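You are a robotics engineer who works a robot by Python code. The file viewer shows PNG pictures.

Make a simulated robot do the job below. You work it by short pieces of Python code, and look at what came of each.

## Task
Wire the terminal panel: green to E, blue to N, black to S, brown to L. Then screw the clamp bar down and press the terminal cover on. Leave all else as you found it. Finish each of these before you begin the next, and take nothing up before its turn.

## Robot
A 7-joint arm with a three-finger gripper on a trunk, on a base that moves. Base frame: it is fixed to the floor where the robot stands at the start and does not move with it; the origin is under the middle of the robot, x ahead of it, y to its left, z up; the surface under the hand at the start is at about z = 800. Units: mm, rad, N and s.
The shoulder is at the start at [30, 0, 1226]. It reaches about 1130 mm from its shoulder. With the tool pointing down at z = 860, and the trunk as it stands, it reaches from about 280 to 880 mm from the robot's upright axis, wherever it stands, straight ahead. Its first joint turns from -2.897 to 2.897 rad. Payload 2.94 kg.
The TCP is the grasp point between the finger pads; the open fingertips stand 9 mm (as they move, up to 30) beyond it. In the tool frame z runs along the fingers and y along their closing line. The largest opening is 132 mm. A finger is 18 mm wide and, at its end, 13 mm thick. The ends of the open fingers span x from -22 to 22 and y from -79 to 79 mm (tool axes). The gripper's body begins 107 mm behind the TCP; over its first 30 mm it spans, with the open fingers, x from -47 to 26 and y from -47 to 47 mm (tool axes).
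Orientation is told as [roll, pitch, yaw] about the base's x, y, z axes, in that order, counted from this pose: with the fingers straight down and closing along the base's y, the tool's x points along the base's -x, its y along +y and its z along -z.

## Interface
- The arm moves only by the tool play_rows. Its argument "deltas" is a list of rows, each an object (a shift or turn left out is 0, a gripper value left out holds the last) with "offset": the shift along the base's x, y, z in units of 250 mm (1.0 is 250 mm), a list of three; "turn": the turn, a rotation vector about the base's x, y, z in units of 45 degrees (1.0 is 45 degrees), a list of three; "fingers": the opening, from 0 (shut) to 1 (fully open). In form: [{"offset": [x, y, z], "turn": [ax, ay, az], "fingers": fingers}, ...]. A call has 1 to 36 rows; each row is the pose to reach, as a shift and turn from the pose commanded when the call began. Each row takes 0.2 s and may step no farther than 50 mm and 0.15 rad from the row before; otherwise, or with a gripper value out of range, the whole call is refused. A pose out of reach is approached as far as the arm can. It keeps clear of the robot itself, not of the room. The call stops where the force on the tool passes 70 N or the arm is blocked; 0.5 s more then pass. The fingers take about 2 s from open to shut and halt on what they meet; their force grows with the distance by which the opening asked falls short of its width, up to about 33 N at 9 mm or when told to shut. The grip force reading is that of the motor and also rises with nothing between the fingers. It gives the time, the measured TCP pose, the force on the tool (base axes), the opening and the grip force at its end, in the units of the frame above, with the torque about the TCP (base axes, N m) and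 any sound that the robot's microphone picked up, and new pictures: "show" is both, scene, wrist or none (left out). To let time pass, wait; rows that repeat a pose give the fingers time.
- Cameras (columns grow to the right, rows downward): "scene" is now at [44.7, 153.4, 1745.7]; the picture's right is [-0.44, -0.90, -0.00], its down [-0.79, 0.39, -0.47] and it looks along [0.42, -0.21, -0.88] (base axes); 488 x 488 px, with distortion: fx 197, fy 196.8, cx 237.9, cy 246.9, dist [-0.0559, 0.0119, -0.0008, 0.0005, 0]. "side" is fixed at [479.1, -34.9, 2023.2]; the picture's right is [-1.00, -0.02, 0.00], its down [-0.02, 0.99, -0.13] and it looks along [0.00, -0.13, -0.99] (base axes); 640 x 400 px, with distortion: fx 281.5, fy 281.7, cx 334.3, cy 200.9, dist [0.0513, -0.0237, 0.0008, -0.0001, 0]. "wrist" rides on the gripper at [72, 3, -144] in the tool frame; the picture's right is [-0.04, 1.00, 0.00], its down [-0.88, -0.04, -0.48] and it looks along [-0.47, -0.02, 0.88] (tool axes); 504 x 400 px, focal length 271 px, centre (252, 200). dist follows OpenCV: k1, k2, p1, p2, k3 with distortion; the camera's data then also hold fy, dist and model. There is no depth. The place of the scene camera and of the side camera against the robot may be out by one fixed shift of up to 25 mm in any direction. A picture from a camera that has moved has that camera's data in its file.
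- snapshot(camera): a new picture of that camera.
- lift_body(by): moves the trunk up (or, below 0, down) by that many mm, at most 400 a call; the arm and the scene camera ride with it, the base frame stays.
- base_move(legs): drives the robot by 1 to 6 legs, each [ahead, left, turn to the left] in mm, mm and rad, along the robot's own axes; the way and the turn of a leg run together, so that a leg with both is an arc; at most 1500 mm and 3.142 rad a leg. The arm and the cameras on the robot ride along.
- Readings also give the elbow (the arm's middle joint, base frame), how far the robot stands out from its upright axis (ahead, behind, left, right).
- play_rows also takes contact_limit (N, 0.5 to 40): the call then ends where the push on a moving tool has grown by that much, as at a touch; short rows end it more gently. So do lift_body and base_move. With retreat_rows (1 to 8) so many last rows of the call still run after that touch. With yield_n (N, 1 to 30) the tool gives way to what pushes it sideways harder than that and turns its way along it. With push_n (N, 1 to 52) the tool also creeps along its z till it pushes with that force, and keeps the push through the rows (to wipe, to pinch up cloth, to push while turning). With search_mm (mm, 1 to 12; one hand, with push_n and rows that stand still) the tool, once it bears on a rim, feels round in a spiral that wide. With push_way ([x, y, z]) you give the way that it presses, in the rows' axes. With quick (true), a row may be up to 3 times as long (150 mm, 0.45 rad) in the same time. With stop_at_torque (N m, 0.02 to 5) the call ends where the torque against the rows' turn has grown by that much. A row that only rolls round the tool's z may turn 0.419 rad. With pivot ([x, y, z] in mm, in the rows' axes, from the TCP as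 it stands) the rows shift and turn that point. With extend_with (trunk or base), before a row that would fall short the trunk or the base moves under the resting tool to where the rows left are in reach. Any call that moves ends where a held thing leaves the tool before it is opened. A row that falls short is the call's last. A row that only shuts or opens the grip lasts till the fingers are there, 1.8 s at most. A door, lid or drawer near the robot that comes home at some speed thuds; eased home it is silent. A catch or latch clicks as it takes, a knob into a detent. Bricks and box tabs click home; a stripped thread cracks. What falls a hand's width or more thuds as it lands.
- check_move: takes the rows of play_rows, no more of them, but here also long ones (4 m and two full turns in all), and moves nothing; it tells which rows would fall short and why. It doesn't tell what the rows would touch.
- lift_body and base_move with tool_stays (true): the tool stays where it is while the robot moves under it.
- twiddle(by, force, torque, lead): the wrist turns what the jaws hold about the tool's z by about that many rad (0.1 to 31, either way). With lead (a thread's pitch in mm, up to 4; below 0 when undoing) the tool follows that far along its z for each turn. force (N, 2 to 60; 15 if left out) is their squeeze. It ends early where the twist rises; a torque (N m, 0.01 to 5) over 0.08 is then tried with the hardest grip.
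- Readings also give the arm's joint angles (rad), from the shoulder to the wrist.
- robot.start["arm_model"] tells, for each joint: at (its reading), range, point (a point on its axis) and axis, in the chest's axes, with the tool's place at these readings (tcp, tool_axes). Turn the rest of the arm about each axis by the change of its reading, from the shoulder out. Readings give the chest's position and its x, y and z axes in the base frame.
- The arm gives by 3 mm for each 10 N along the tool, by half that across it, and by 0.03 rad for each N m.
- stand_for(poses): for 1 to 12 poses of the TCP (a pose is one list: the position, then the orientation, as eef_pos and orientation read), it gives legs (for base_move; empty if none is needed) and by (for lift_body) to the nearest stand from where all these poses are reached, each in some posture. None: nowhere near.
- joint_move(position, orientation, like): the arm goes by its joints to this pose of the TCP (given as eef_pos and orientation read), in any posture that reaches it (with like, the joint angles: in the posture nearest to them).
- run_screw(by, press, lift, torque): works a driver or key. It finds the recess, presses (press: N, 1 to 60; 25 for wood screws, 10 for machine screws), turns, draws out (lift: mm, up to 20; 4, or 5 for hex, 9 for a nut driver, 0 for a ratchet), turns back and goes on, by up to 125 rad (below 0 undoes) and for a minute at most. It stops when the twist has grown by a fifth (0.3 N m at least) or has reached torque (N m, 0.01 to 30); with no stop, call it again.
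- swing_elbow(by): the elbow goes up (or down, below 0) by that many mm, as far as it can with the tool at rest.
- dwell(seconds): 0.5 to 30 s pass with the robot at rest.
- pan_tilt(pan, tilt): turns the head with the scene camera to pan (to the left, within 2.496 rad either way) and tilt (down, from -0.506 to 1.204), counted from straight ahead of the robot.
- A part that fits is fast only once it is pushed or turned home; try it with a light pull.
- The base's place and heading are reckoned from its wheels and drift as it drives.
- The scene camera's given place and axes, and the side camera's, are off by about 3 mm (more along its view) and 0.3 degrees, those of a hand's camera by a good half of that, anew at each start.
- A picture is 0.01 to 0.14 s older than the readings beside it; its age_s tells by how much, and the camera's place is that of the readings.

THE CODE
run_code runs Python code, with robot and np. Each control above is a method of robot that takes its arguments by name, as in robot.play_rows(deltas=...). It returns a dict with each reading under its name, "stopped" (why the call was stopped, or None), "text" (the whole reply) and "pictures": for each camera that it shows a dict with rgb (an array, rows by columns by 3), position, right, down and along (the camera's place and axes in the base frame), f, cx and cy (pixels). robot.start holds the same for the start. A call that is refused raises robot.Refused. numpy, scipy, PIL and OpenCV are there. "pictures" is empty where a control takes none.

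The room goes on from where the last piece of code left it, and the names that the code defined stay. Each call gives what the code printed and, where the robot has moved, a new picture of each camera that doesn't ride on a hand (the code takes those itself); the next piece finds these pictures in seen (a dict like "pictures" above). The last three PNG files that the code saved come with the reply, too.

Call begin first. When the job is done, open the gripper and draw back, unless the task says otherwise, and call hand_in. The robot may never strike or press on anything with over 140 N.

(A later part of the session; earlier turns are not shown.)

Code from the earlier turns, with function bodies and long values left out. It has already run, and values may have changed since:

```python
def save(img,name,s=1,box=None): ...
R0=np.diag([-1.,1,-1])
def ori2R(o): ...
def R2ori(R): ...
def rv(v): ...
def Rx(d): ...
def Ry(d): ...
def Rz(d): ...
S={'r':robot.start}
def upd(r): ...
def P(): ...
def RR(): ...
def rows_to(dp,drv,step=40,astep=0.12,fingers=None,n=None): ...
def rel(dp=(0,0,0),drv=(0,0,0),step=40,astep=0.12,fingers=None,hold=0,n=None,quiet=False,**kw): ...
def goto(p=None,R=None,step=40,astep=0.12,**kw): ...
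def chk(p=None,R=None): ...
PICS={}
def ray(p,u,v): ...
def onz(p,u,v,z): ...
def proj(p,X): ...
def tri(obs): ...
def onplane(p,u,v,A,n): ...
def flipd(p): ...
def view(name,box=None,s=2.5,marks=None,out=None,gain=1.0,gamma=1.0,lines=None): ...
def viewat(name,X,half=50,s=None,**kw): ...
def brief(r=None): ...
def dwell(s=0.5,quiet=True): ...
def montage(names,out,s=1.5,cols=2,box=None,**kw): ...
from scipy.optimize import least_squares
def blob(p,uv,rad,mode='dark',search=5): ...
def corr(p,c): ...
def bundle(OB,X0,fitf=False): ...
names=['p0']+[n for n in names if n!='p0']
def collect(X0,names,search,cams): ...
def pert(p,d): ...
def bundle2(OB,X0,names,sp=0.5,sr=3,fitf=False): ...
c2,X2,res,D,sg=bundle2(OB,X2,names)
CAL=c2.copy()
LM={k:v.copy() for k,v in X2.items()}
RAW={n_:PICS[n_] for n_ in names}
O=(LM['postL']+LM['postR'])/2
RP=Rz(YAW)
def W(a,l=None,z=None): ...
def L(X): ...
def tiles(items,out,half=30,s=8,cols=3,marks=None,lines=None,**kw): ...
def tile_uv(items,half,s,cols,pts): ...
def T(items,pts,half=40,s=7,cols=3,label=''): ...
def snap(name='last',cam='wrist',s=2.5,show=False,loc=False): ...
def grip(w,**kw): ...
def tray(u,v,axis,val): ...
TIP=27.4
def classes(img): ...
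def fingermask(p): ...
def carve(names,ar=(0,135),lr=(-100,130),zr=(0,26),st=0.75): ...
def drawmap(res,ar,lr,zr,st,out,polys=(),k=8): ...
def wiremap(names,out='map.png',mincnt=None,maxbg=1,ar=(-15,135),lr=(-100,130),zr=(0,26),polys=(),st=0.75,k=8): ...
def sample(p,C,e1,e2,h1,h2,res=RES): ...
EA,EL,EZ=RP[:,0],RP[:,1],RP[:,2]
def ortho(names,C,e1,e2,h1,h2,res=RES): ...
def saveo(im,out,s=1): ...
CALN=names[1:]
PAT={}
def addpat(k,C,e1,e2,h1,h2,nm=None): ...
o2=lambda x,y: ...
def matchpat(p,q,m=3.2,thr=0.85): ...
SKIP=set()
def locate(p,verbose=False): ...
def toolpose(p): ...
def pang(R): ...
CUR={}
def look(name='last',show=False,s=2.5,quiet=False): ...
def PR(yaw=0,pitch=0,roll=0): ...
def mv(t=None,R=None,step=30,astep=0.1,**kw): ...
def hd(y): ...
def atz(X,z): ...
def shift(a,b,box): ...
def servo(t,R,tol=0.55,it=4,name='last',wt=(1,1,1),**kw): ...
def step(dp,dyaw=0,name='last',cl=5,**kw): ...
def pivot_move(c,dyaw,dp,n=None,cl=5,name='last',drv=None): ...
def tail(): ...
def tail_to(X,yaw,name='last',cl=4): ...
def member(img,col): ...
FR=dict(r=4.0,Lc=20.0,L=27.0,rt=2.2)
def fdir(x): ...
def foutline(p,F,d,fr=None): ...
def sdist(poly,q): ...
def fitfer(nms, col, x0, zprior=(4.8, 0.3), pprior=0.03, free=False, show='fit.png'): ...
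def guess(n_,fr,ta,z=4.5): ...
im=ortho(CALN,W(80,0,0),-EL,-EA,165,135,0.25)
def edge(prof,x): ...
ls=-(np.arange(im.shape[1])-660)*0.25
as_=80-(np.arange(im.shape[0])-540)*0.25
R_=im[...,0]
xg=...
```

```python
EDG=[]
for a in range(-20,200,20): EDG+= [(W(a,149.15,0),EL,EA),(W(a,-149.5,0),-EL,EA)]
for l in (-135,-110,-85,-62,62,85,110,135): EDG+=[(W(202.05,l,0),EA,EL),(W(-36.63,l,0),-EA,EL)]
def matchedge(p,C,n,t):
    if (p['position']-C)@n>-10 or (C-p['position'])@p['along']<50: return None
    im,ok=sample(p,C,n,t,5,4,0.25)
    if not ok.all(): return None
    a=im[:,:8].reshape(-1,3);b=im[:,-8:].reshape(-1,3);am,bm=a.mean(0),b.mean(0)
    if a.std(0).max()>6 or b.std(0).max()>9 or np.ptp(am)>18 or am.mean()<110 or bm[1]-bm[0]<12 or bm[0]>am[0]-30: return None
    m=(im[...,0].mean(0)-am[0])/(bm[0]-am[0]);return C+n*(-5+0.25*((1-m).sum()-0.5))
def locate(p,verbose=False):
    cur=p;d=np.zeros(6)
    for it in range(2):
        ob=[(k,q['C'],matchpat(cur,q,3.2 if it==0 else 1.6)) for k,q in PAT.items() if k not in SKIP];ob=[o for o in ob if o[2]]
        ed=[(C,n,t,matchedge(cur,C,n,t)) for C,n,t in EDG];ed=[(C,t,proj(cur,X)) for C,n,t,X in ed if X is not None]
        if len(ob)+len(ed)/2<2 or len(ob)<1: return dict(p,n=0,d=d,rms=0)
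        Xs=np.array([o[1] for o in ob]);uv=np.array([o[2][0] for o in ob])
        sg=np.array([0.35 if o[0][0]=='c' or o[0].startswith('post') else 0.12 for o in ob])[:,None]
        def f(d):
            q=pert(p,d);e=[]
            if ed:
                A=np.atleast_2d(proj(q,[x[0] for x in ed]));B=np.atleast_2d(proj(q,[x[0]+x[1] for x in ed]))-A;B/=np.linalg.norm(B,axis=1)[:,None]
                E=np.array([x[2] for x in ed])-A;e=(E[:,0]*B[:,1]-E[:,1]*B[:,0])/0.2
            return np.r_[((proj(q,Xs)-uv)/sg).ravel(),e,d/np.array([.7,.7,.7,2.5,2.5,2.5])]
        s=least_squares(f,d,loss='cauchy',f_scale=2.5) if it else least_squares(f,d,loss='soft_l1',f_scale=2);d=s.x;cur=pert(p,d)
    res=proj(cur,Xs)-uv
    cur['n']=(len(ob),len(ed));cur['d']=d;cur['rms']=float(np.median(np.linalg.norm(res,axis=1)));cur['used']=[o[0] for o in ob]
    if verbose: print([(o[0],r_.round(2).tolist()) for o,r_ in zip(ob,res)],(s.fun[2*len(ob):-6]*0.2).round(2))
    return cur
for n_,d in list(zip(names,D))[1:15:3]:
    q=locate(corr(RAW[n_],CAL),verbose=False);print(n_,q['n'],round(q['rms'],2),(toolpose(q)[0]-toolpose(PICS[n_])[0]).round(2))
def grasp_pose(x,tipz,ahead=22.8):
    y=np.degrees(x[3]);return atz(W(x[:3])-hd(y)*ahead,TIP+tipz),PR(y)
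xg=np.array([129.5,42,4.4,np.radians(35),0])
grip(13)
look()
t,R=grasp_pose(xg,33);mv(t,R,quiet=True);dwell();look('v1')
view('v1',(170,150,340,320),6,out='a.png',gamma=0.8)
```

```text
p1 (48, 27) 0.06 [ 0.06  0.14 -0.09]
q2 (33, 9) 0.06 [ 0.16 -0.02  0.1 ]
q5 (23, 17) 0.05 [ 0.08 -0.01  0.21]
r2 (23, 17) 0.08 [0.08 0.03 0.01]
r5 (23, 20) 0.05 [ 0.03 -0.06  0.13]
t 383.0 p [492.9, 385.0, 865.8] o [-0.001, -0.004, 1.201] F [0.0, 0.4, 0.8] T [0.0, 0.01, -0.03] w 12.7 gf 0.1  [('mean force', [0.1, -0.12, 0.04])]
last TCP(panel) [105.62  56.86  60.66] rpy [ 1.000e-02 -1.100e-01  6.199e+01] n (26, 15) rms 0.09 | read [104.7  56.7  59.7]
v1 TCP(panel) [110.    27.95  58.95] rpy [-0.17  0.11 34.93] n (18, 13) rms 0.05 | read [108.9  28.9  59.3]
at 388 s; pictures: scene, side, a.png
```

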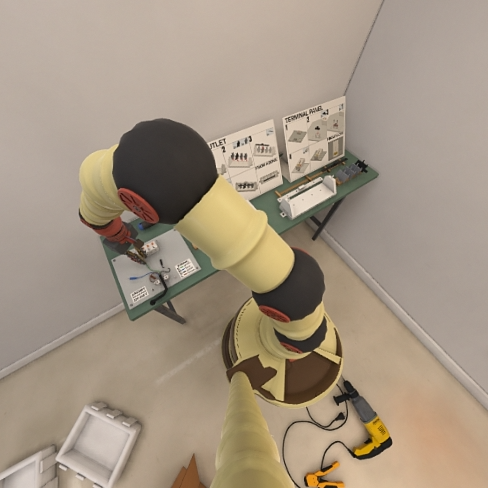

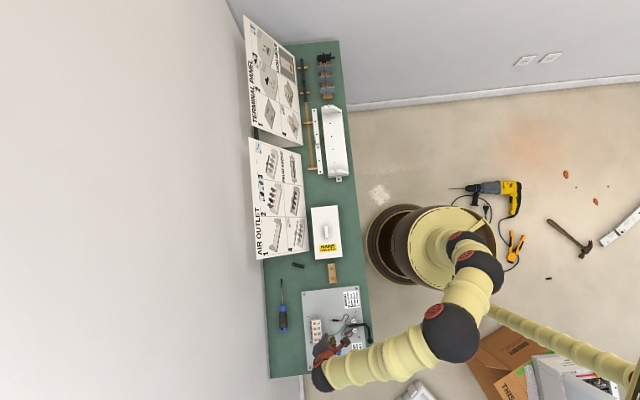

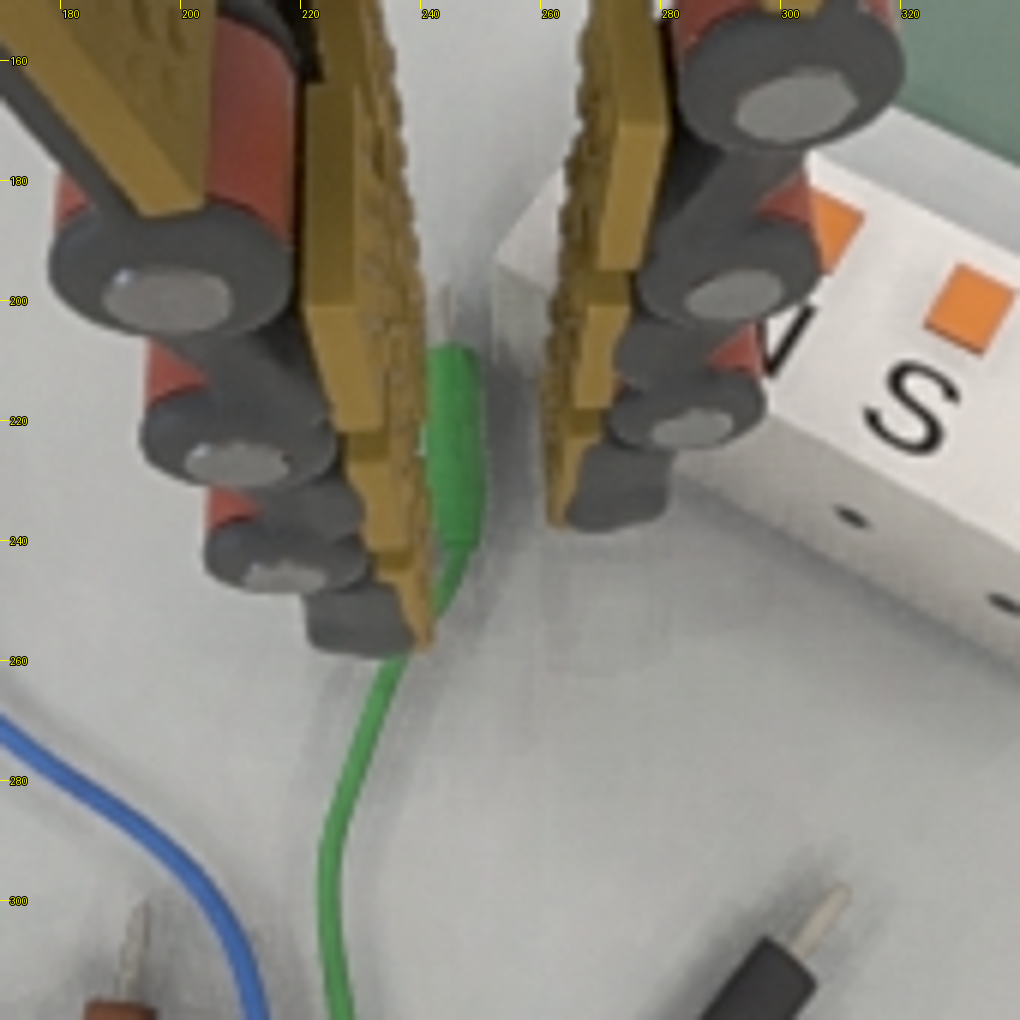

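```python
xg=np.array(guess('v1',(244.3,209.8),(246.0,240.5)))
t,R=grasp_pose(xg,13);mv(t+[0,0,18],R,quiet=True);mv(t,R,step=4,contact_limit=4,quiet=True);dwell();look('v1')
xg=fitfer(['v1'],'green',xg,zprior=(4.4,.1),pprior=0.01,show='b.png')
view('v1',(190,170,320,300),7,out='a.png',gamma=0.8)
```

```text
guess [128.7  46.3   4.5] len 26.1 head 36.2
v1 TCP(panel) [111.02  33.26  42.4 ] rpy [-0.19  0.15 36.18] n (19, 12) rms 0.06 | read [110.8  35.4  42.8]
green front [128.43  46.73   4.37] heading 38.4 pitch -0.1 [] cost 0.06
at 395 s; pictures: scene, side, b.png, a.png
```

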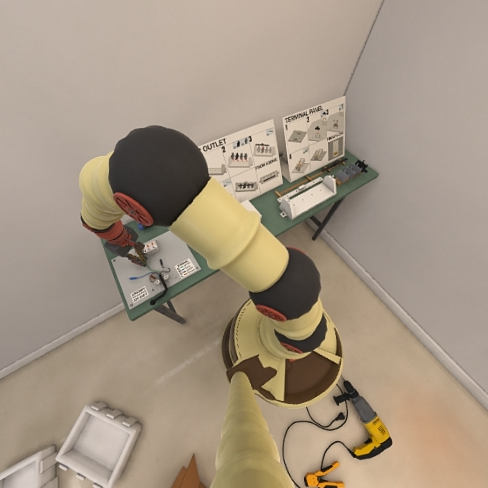

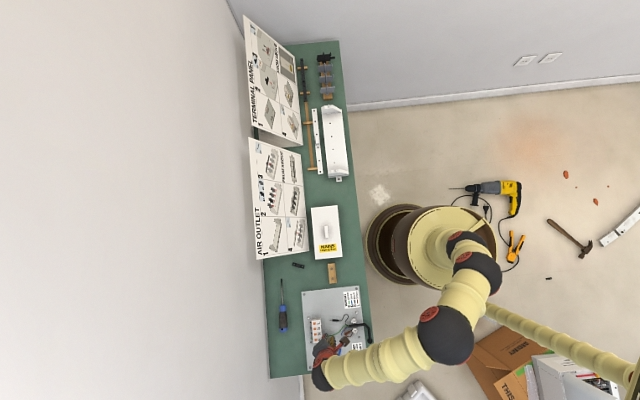

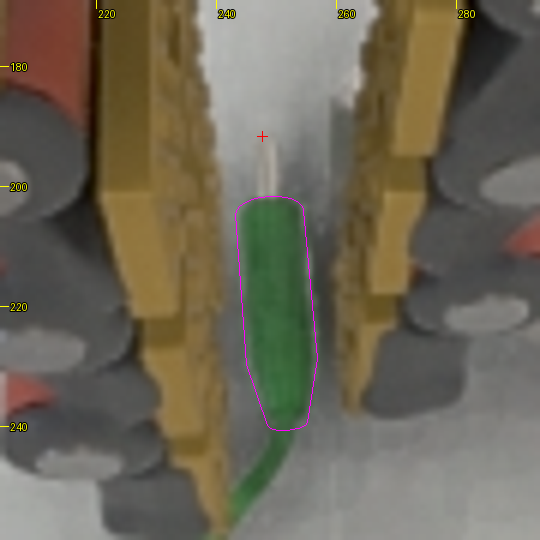

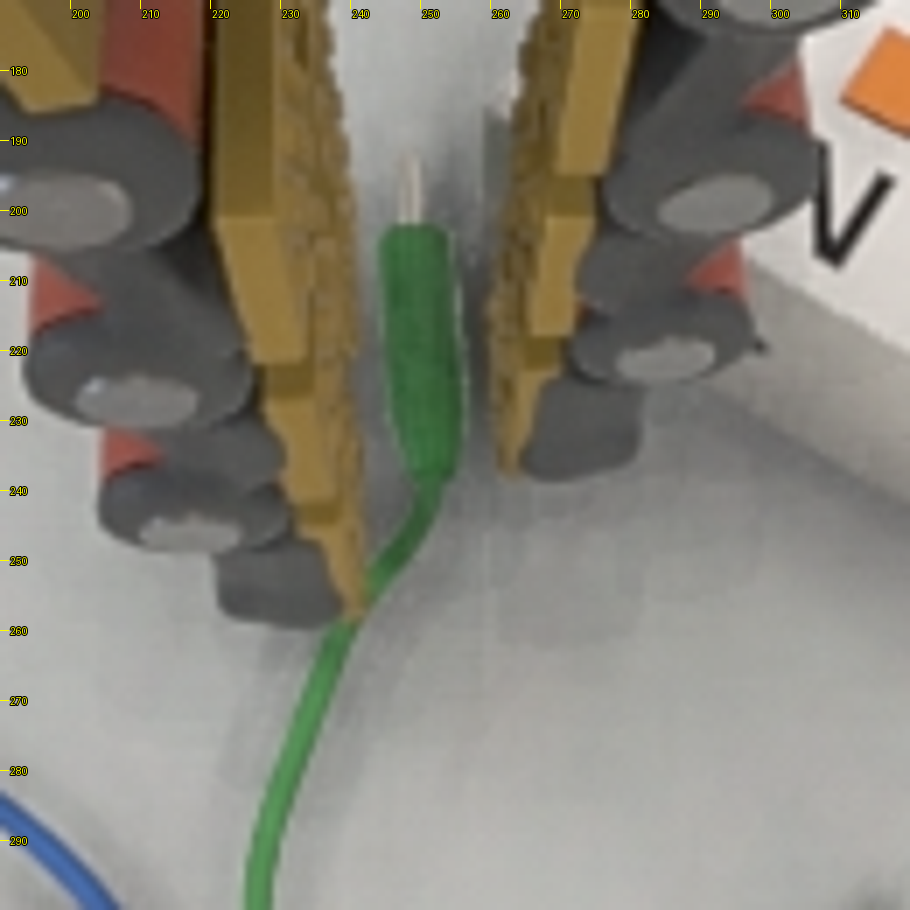

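```python
FR.update(r=4.0,Lc=19.5,L=26.8,rt=2.2)
grip(16.2);look('v1',quiet=True)
xg=fitfer(['v1'],'green',xg,zprior=(4.4,.1),pprior=0.01,show=None)
y=np.degrees(xg[3])-4.5
gp=W(xg[:3])-hd(np.degrees(xg[3]))*14
t=atz(gp-hd(y)*8.8,TIP+10.5)+hd(y+90)*0.5
servo(t,PR(y),it=2,step=3,contact_limit=4)
r=mv(atz(t,TIP+1.3),None,step=1.5,contact_limit=4);dwell(0.5,False);look('v1')
xg=fitfer(['v1'],'green',xg,zprior=(4.4,.1),pprior=0.01,show=None)
def intool(x): 
    F=CUR['R'].T@(W(x[:3])-CUR['t']);d=CUR['R'].T@fdir(x);print('in tool: front',F.round(2),'yaw %.1f pitch %.1f'%(np.degrees(np.arctan2(d[1],-d[0])),np.degrees(np.arcsin(-d[2]))));return F,d
intool(xg)
view('v1',(190,170,320,300),7,out='a.png',gamma=0.8)
```

```text
t 399.2 p [502.6, 363.1, 848.9] o [-0.001, -0.006, 0.75] F [0.1, -1.0, 0.9] T [0.03, -0.02, -0.03] w 16.5 gf 0.0  [('mean force', [0.13, 0.02, -0.15])]
green front [128.28  46.49   4.41] heading 39.3 pitch 0.1 [] cost 0.05
servo 1 TCP [109.62  32.9   37.79] err [-0.31 -0.12 -0.11] rpy [-0.2   0.33 34.88] n (17, 12) F [0.14, -0.11, 0.0]
t 406.2 p [500.3, 362.2, 836.5] o [-0.006, 0.005, 0.729] F [0.5, 1.2, 3.2] T [-0.05, 0.02, 0.0] w 16.5 gf 0.1  
t 407.1 p [500.3, 362.2, 836.5] o [-0.006, 0.005, 0.729] F [0.1, 0.5, 2.3] T [-0.01, 0.06, 0.06] w 16.5 gf 0.2  [('mean force', [0.96, 0.9, 2.4])]
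v1 TCP(panel) [109.57  33.25  29.82] rpy [-0.19  0.35 34.88] n (17, 12) rms 0.05 | read [109.3  33.2  30.4]
green front [128.56  49.07   4.44] heading 43.6 pitch 0.5 [] cost 0.07
in tool: front [-24.78   2.2   25.23] yaw 8.7 pitch 0.8
at 408 s; pictures: scene, side, a.png
```

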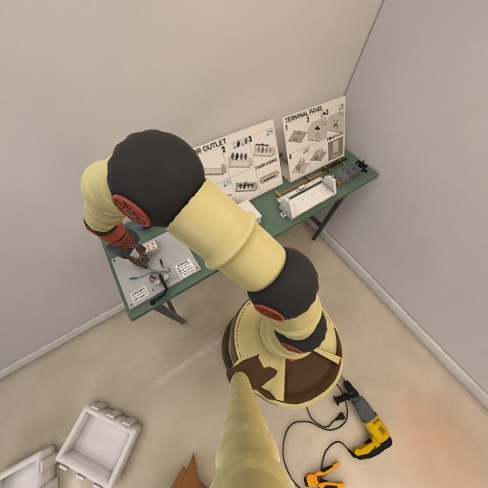

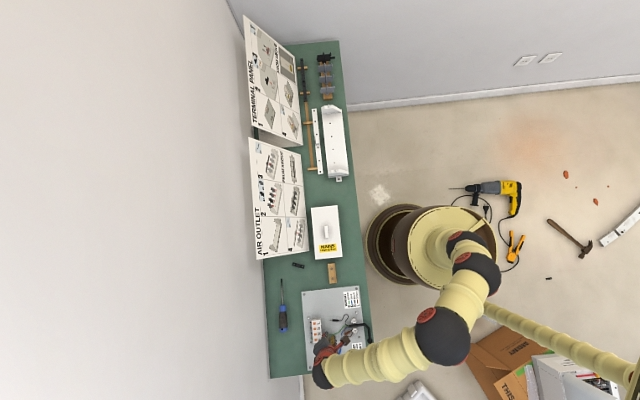

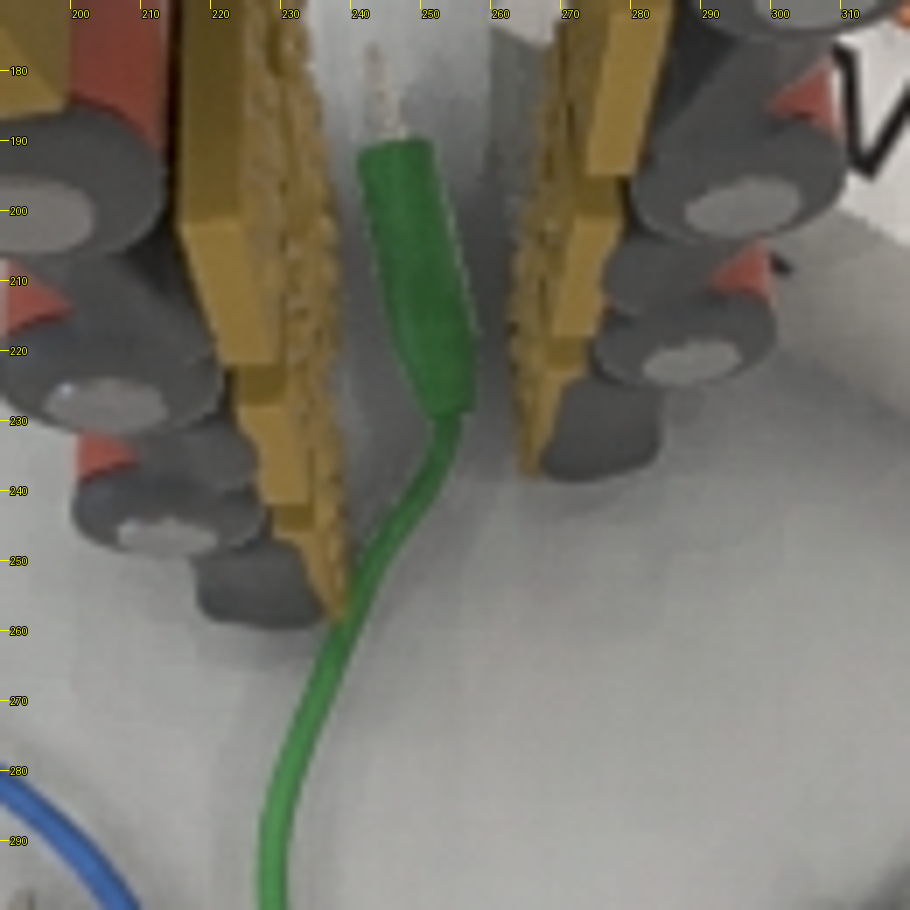

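```python
rel([0,0,3],quiet=True);rel(hd(35)*2.2+hd(125)*1.8,quiet=True);look('v1',quiet=True)
r=mv(atz(CUR['t'],TIP+1.5),None,step=1.5,contact_limit=4);dwell(0.5,False);look('v1')
xg=fitfer(['v1'],'green',xg,zprior=(4.4,.1),pprior=0.01,show=None)
intool(xg)
view('v1',(190,170,320,300),7,out='a.png',gamma=0.8)
```

```text
t 414.8 p [502.3, 365.2, 835.2] o [-0.003, 0.007, 0.728] F [-0.4, 0.0, -0.2] T [-0.01, 0.01, 0.0] w 16.5 gf 0.0  
t 415.7 p [502.3, 365.2, 835.3] o [-0.006, 0.005, 0.729] F [0.7, 0.9, -0.9] T [0.02, -0.03, -0.04] w 16.5 gf 0.0  [('mean force', [-0.06, -0.07, 0.31])]
v1 TCP(panel) [111.34  34.81  29.05] rpy [-0.2   0.33 34.88] n (16, 12) rms 0.04 | read [111.7  36.   29.2]
green front [126.38  48.26   4.41] heading 47.4 pitch 0.1 [] cost 0.05
in tool: front [-20.18   2.51  24.52] yaw 12.5 pitch 0.4
at 417 s; pictures: scene, side, a.png
```

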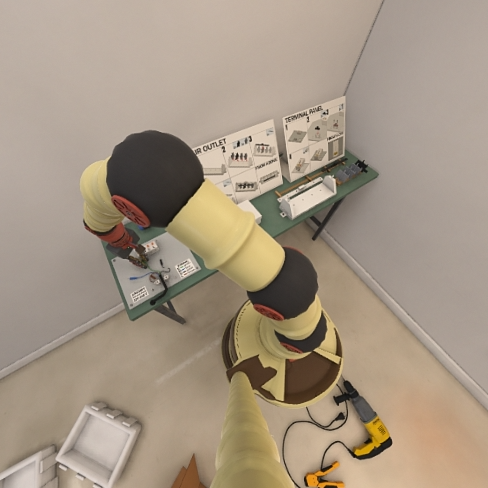

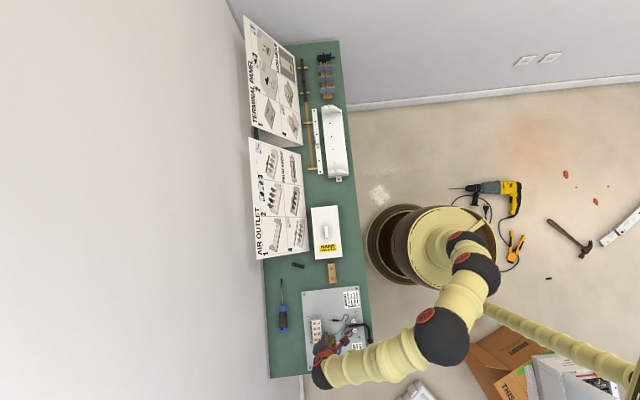

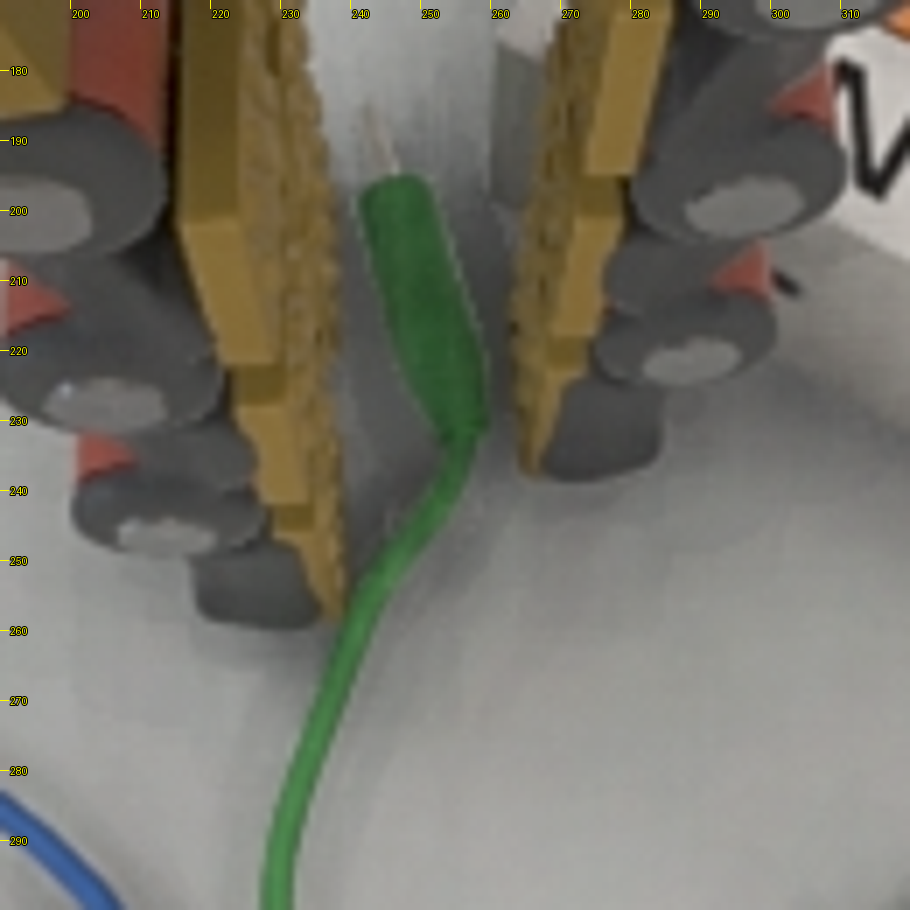

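```python
grip(10);dwell(0.5);look('v1')
xg=np.array(xg);xg[3]=np.radians(38);xg[:2]+=[2,-1]
xg=fitfer(['v1'],'green',xg,zprior=(4.4,.1),pprior=0.01,show='b.png')
intool(xg)
view('v1',(190,170,320,300),7,out='a.png',gamma=0.8)
```

```text
t 420.6 p [501.1, 366.2, 834.6] o [-0.004, 0.003, 0.729] F [0.5, -0.4, 0.2] T [0.01, -0.01, 0.0] w 8.9 gf 0.3  [('mean force', [-0.06, 0.27, 0.03])]
v1 TCP(panel) [110.86  35.67  29.18] rpy [-0.13  0.23 34.89] n (20, 10) rms 0.05 | read [110.6  36.9  28.5]
green front [129.15  48.99   4.37] heading 37.4 pitch -0.7 [] cost 0.07
in tool: front [-22.73   0.52  24.72] yaw 2.6 pitch -0.5
at 423 s; pictures: scene, side, b.png, a.png
```

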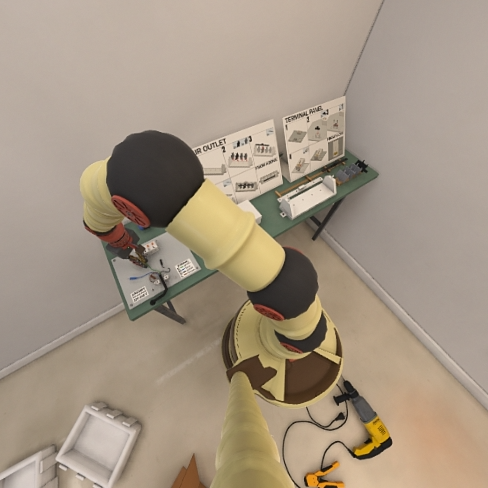

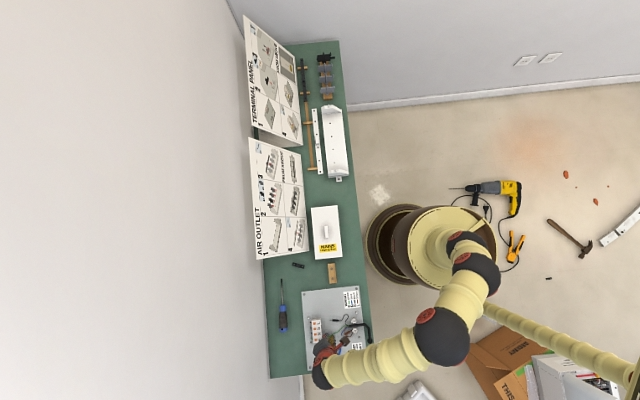

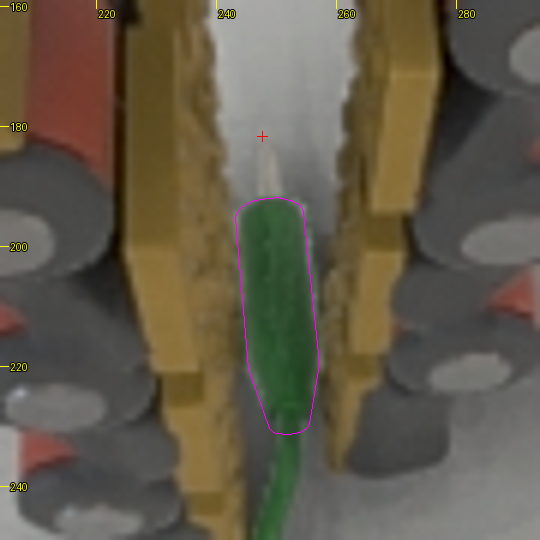

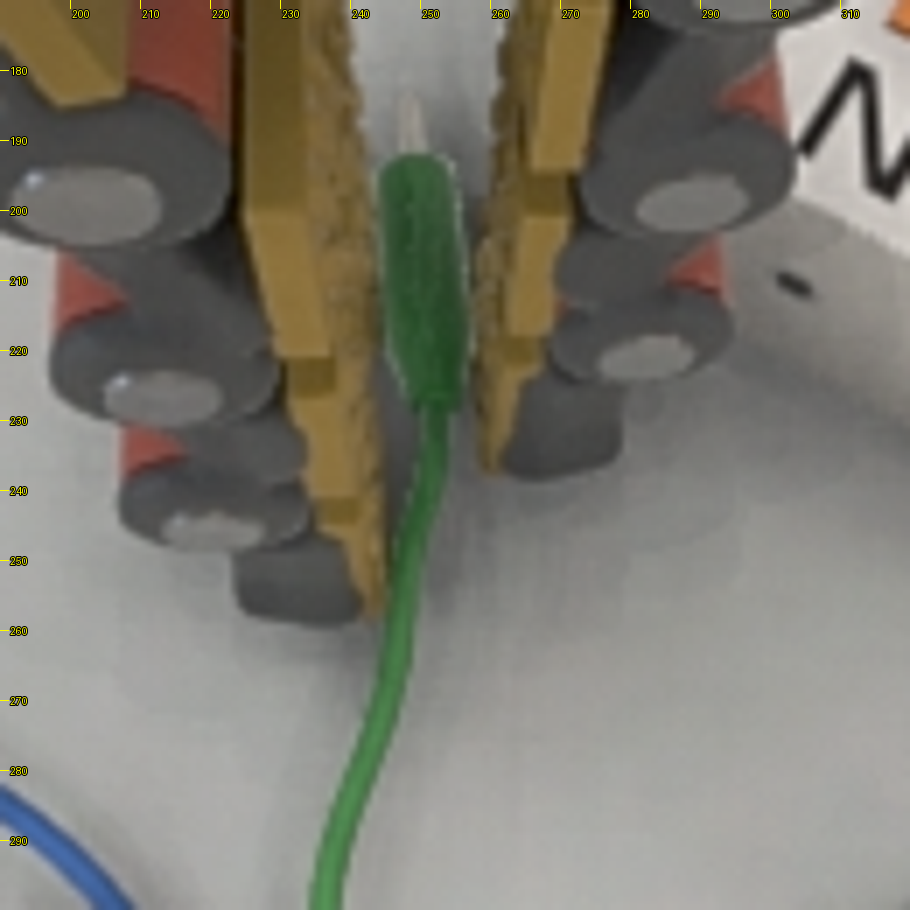

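```python
grip(1.5);dwell(0.5,False);look('v1')
xg=fitfer(['v1'],'green',xg,zprior=(4.4,.1),pprior=0.01,show='b.png')
FT,DT=intool(xg)
step(hd(35)*-4+[0,0,10],name='v2')
montage(['v1','v2'],'a.png',s=7,box=(200,165,310,285),gamma=0.8)
```

```text
t 426.7 p [501.6, 365.7, 834.8] o [-0.003, 0.007, 0.727] F [0.5, -0.7, -0.7] T [0.04, -0.01, 0.02] w 8.5 gf 27.7  [('mean force', [0.32, -0.1, -0.15])]
t 427.7 p [501.6, 365.7, 834.8] o [-0.003, 0.007, 0.727] F [-0.8, 0.4, -0.4] T [0.01, 0.01, -0.01] w 8.5 gf 27.6  [('mean force', [0.12, 0.24, -0.05])]
v1 TCP(panel) [111.32  35.32  29.34] rpy [-0.13  0.34 34.89] n (20, 10) rms 0.06 | read [111.   36.6  28.7]
green front [130.24  48.02   4.36] heading 33.2 pitch -0.5 [] cost 0.07
in tool: front [-22.93  -0.34  24.84] yaw -1.7 pitch -0.1
v2 TCP [107.4  33.7  38.3] rpy [-0.1  0.4 34.9] F(panel) [0.6 0.2 0.5] w 8.5 gf 27.4 n (21, 12)
at 434 s; pictures: scene, side, b.png, a.png
```

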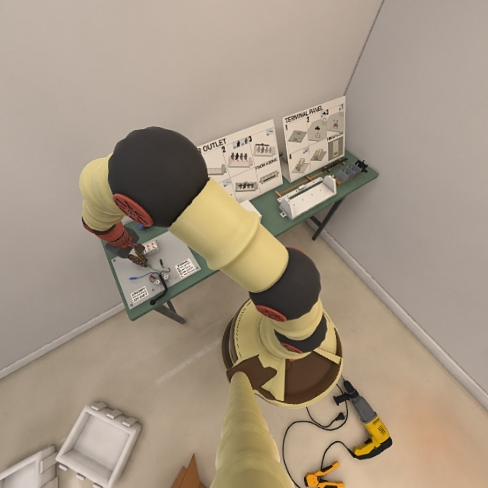

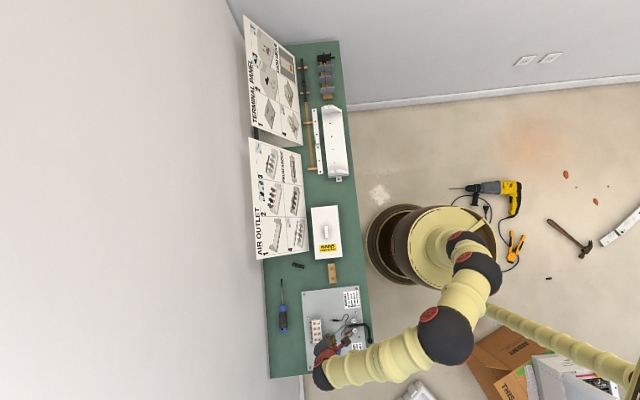

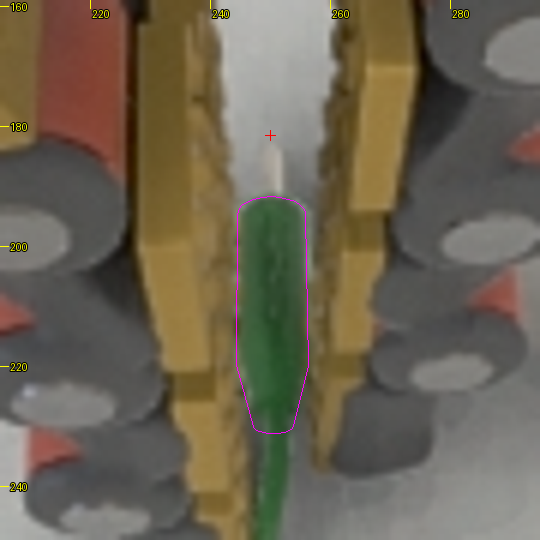

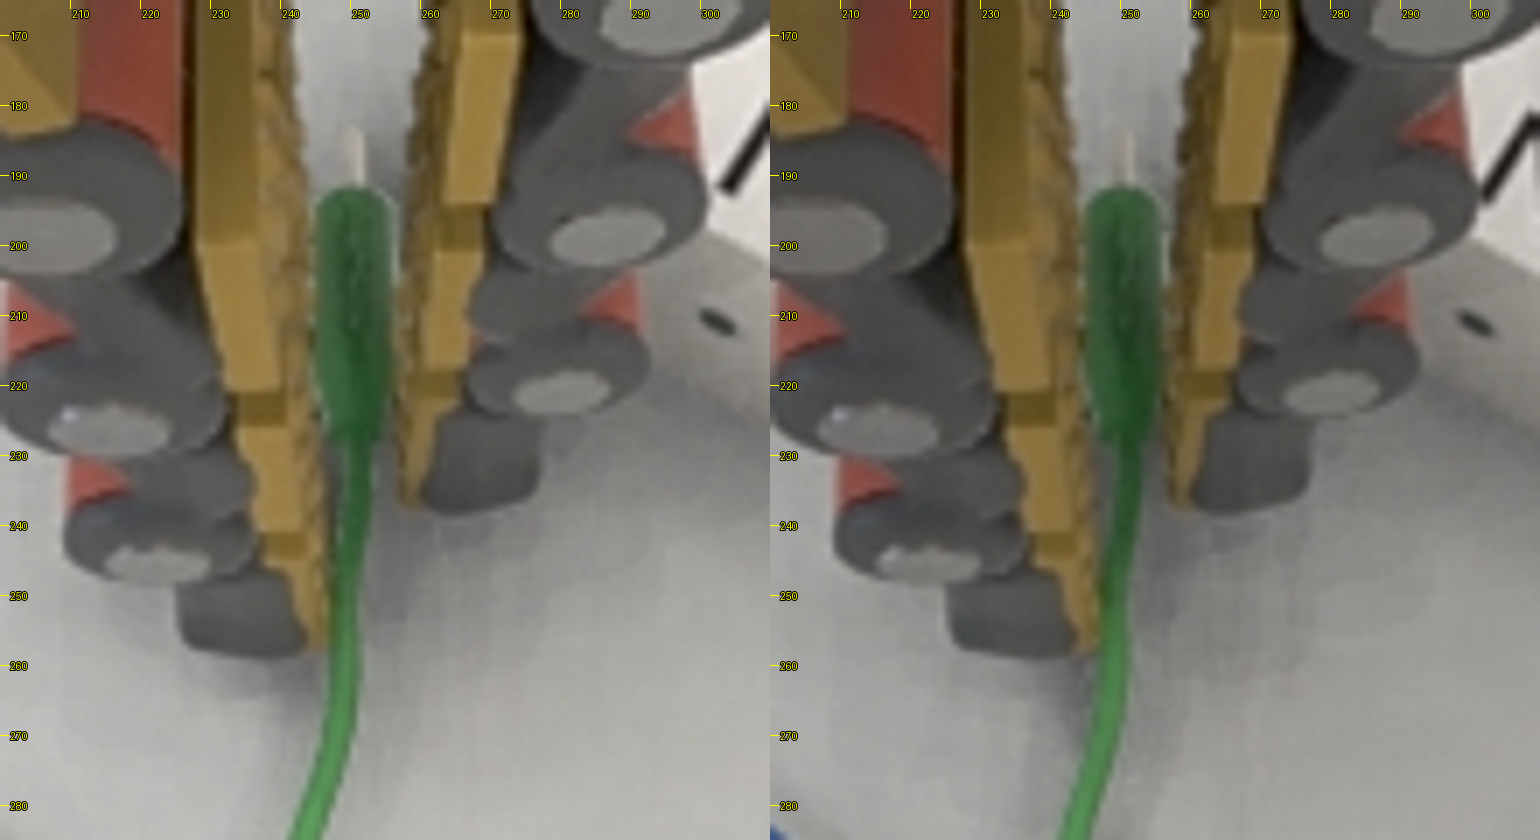

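```python
PT=tray(250.4,183.0,2,24.9);print('pin tip in tool',PT, 'front edge',tray(250.4,191.5,2,20.9))
PT=np.array([-33.0,-0.5,24.9]);fy=-1.2
def pin(): return CUR['t']+CUR['R']@PT
def pin_pose(X,roll=0,yaw=0,pitch=0):
    R=RP@Rx(roll)@Rz(yaw-fy)@Ry(pitch)@R0;return W(X)-R@PT,R
step(RP@np.array([-17,0,3]),name='v1')
t,R=pin_pose((127,30,15.9));servo(t,R,step=5,astep=0.08,contact_limit=4)
print('pin',L(pin()).round(2))
view('last',(205,145,300,240),10,out='a.png',gamma=0.9,marks=[LM['hE'],pin()])
view('last')
```

```text
pin tip in tool [-32.7  -0.9  24.9] front edge [-23.2  -0.5  20.9]
v1 TCP [90.7 34.1 40.4] rpy [-0.1  0.4 34.9] F(panel) [-0.   0.1  0.2] w 8.5 gf 27.5 n (22, 15)
servo 4 TCP [93.82 30.03 41.25] err [-0.18  0.22  0.45] rpy [0.29 0.   1.28] n (18, 16) F [0.31, -0.18, 0.02]
pin [126.82  30.39  16.34]
at 454 s; pictures: scene, side, a.png, last.png
```

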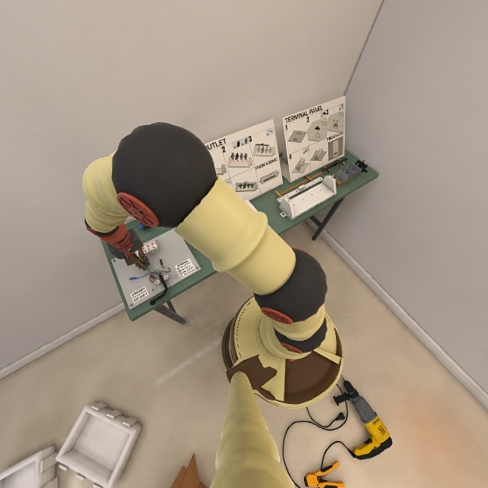

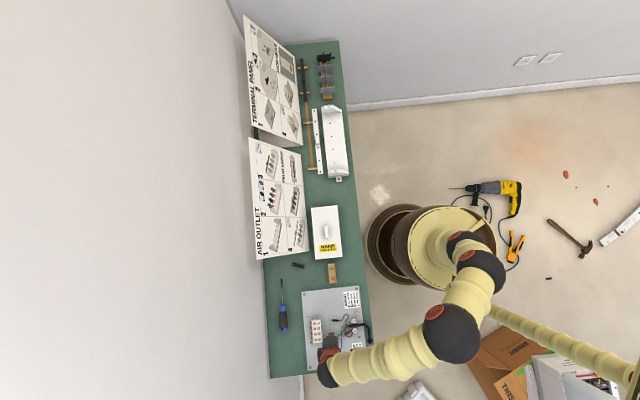

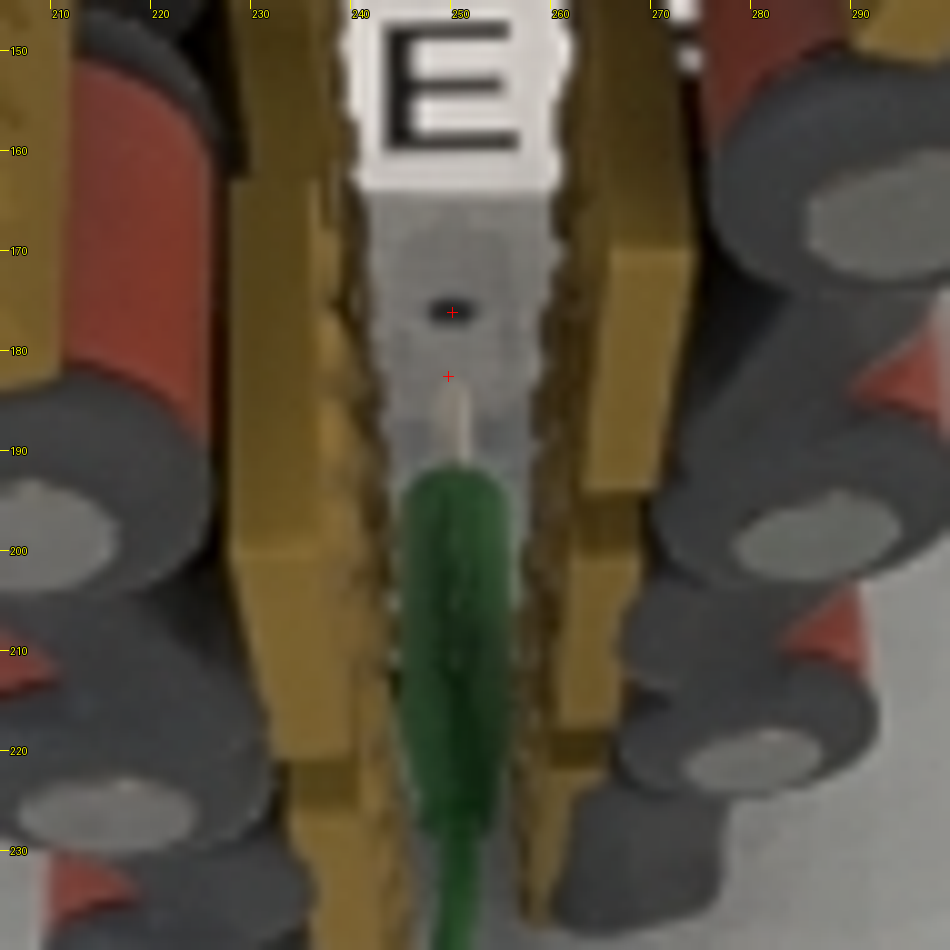

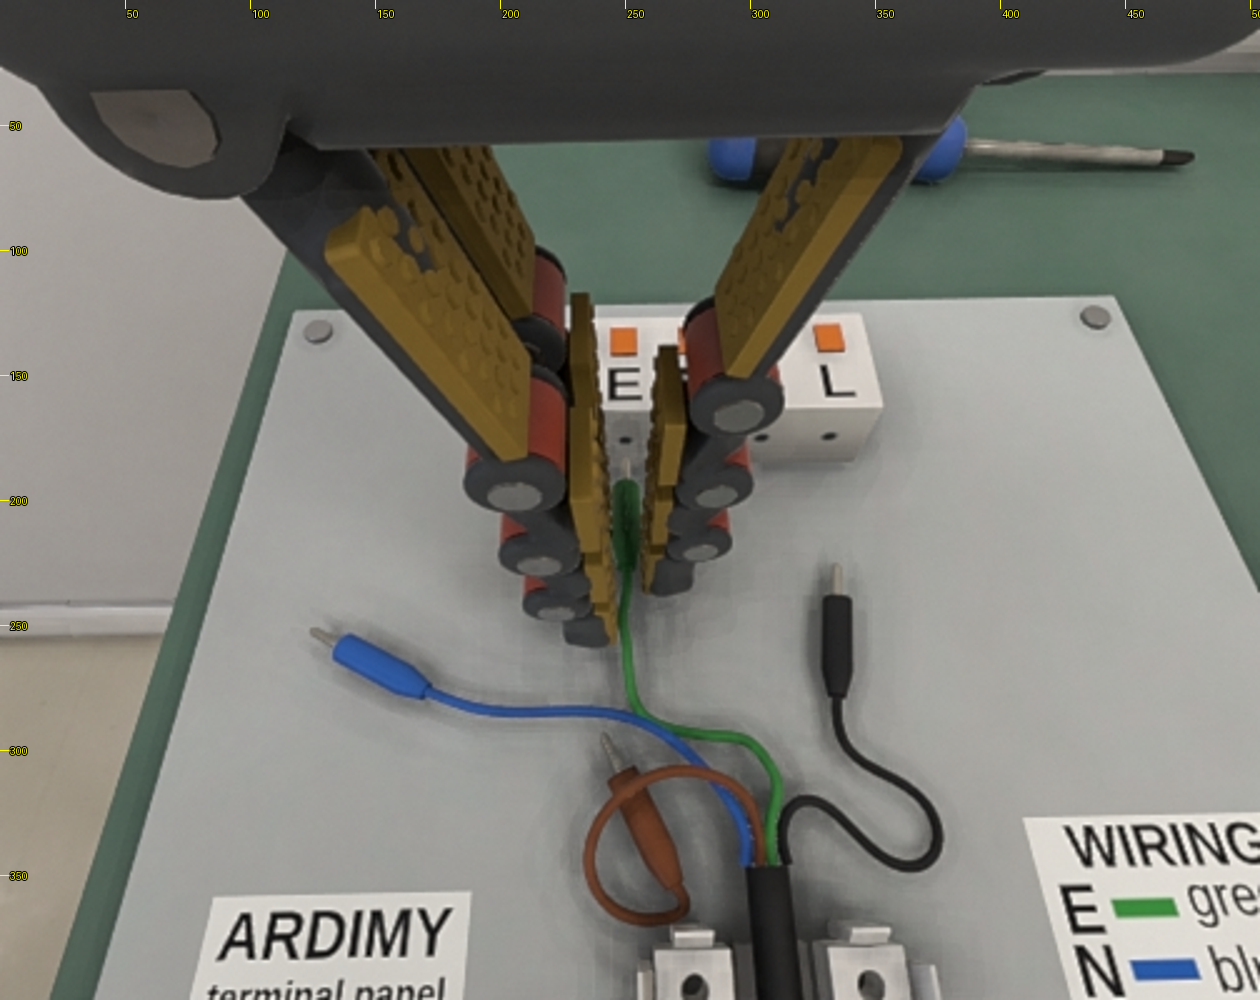

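```python
def Fp(): return (np.array(S['r'].get('mean force',S['r']['force']))@RP).round(1)
def push(d,cl=4,st=0.7,name='last',**kw):
    r=rel(RP@np.array(d,float),step=st,contact_limit=cl,quiet=True,**kw)
    ex=[(k,r[k]) for k in r if 'sound' in k or 'heard' in k]
    r2=dwell(0.6);look(name,quiet=True);ex+=[(k,r2[k]) for k in r2 if 'sound' in k or 'heard' in k]
    print('pin',L(pin()).round(2),'F',Fp(),'T',(np.array(S['r']['torque'])@RP).round(2),'w',S['r']['grip_width'],'n',PICS[name]['n'],ex)
    return r
r=push((9,0,-0.3));print(r['text'])
view('last',(205,145,300,240),10,out='a.png',gamma=0.9,marks=[LM['hE'],pin()])
```

```text
t 460.3 p [491.7, 356.6, 846.7] o [0.006, 0.004, 0.141] F [-2.4, 0.2, 0.7] T [0.04, 0.06, 0.02] w 8.5 gf 27.0 STOP stopped in row 13: the force on the tool changed by as much as was asked; the commanded pose now lies on the row's line, as far along as the tool got [('stopped in row 13', "the force on the tool changed by as much as was asked; the commanded pose now lies on the row's line, as far along as the tool got")]
pin [132.77  29.05  15.  ] F [-2.6  0.1 -0. ] T [-0.01  0.09  0.01] w 8.5 n (12, 17) []
time_s: 460.3
eef_pos: [491.7, 356.6, 846.7]
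orientation: [0.006, 0.004, 0.141]
force: [-2.4, 0.2, 0.7]
torque: [0.04, 0.06, 0.02]
grip_width: 8.5
gripper_force: 27.0
joint angles: [-0.654, 0.375, 0.339, 1.655, 0.01, 0.766, 0.506]
elbow: [235.7, 158.7, 1383.6]
joints allow a turn about the tool's z of: [2.443, -3.491]
trunk travel left (down, up): [-99.0, 441.0]
robot x, y, heading: [0.3, 0.1, 0.006]
stands out: [559.0, 270.0, 420.0, 270.0]
chest position: [3.1, 3.2, 1036.0]
chest axes: [[1.0, 0.0, -0.0037], [0.0, 1.0, -0.0036], [0.0037, 0.0036, 1.0]]
head pan, tilt: [-0.454, 1.075]
stopped in row 13: the force on the tool changed by as much as was asked; the commanded pose now lies on the row's line, as far along as the tool got
at 462 s; pictures: scene, side, a.png
```

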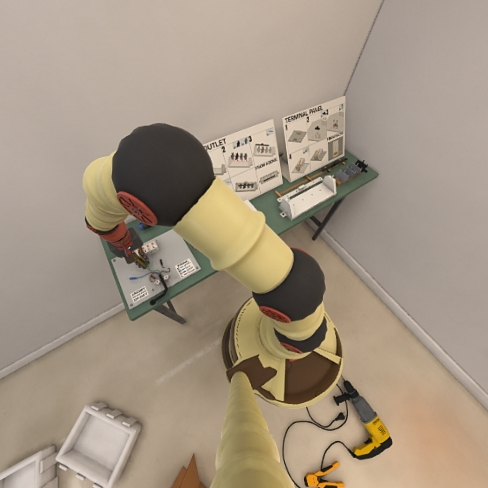

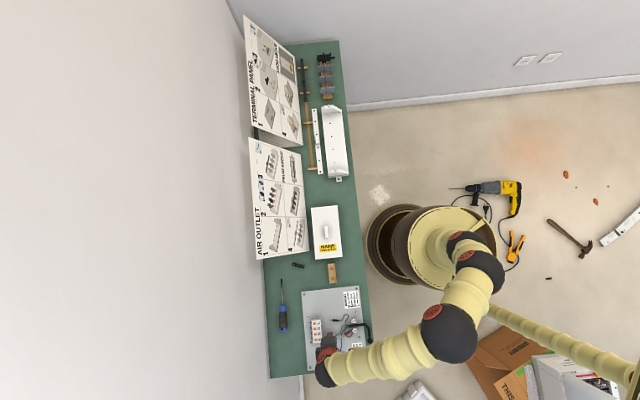

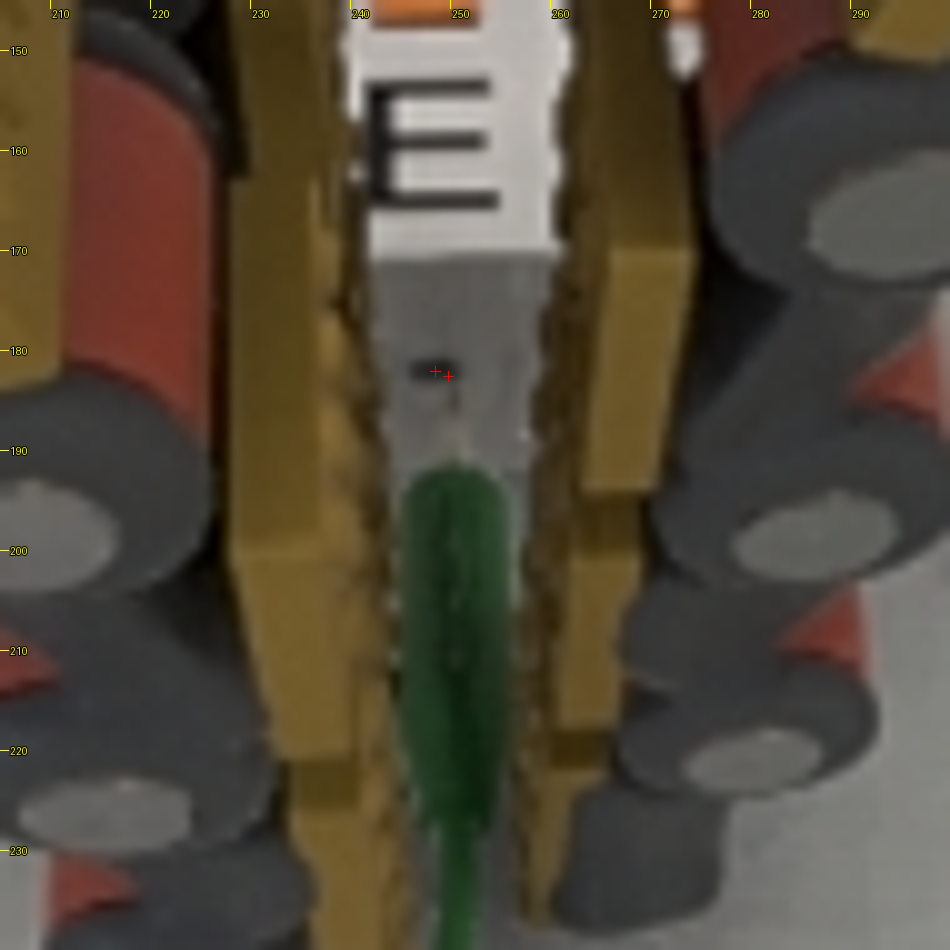

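```python
def align(hole,a=131.3,tol=0.45,it=8,gain=0.7):
    for i in range(it):
        e=np.array([a,hole[0],hole[1]])-L(pin())
        if np.linalg.norm(e[1:])<tol and abs(e[0])<0.9: break
        rel(RP@(e*gain),quiet=True,contact_limit=5);dwell(0.6);look(quiet=True);print('  align',L(pin()).round(2),Fp())
push((-2,0,0))
align((30.2,15.95))
r=push((3.5,0,0),cl=5)
view('last',(205,145,300,240),10,out='a.png',gamma=0.9,marks=[LM['hE'],pin()])
```

```text
pin [130.87  29.62  15.42] F [ 0.2 -0.  -0.2] T [ 0.03  0.01 -0.03] w 8.5 n (15, 17) []
  align [131.95  30.4   15.51] [-0.1 -0.1 -0.2]
  align [131.39  29.98  16.86] [-0.1  0.4 -0.2]
  align [131.9   29.93  15.95] [ 0.1 -0.1 -0.1]
pin [132.94  29.18  15.18] F [-5.1  0.2 -0.4] T [-0.01  0.16  0.05] w 8.5 n (13, 17) []
at 481 s; pictures: scene, side, a.png
```

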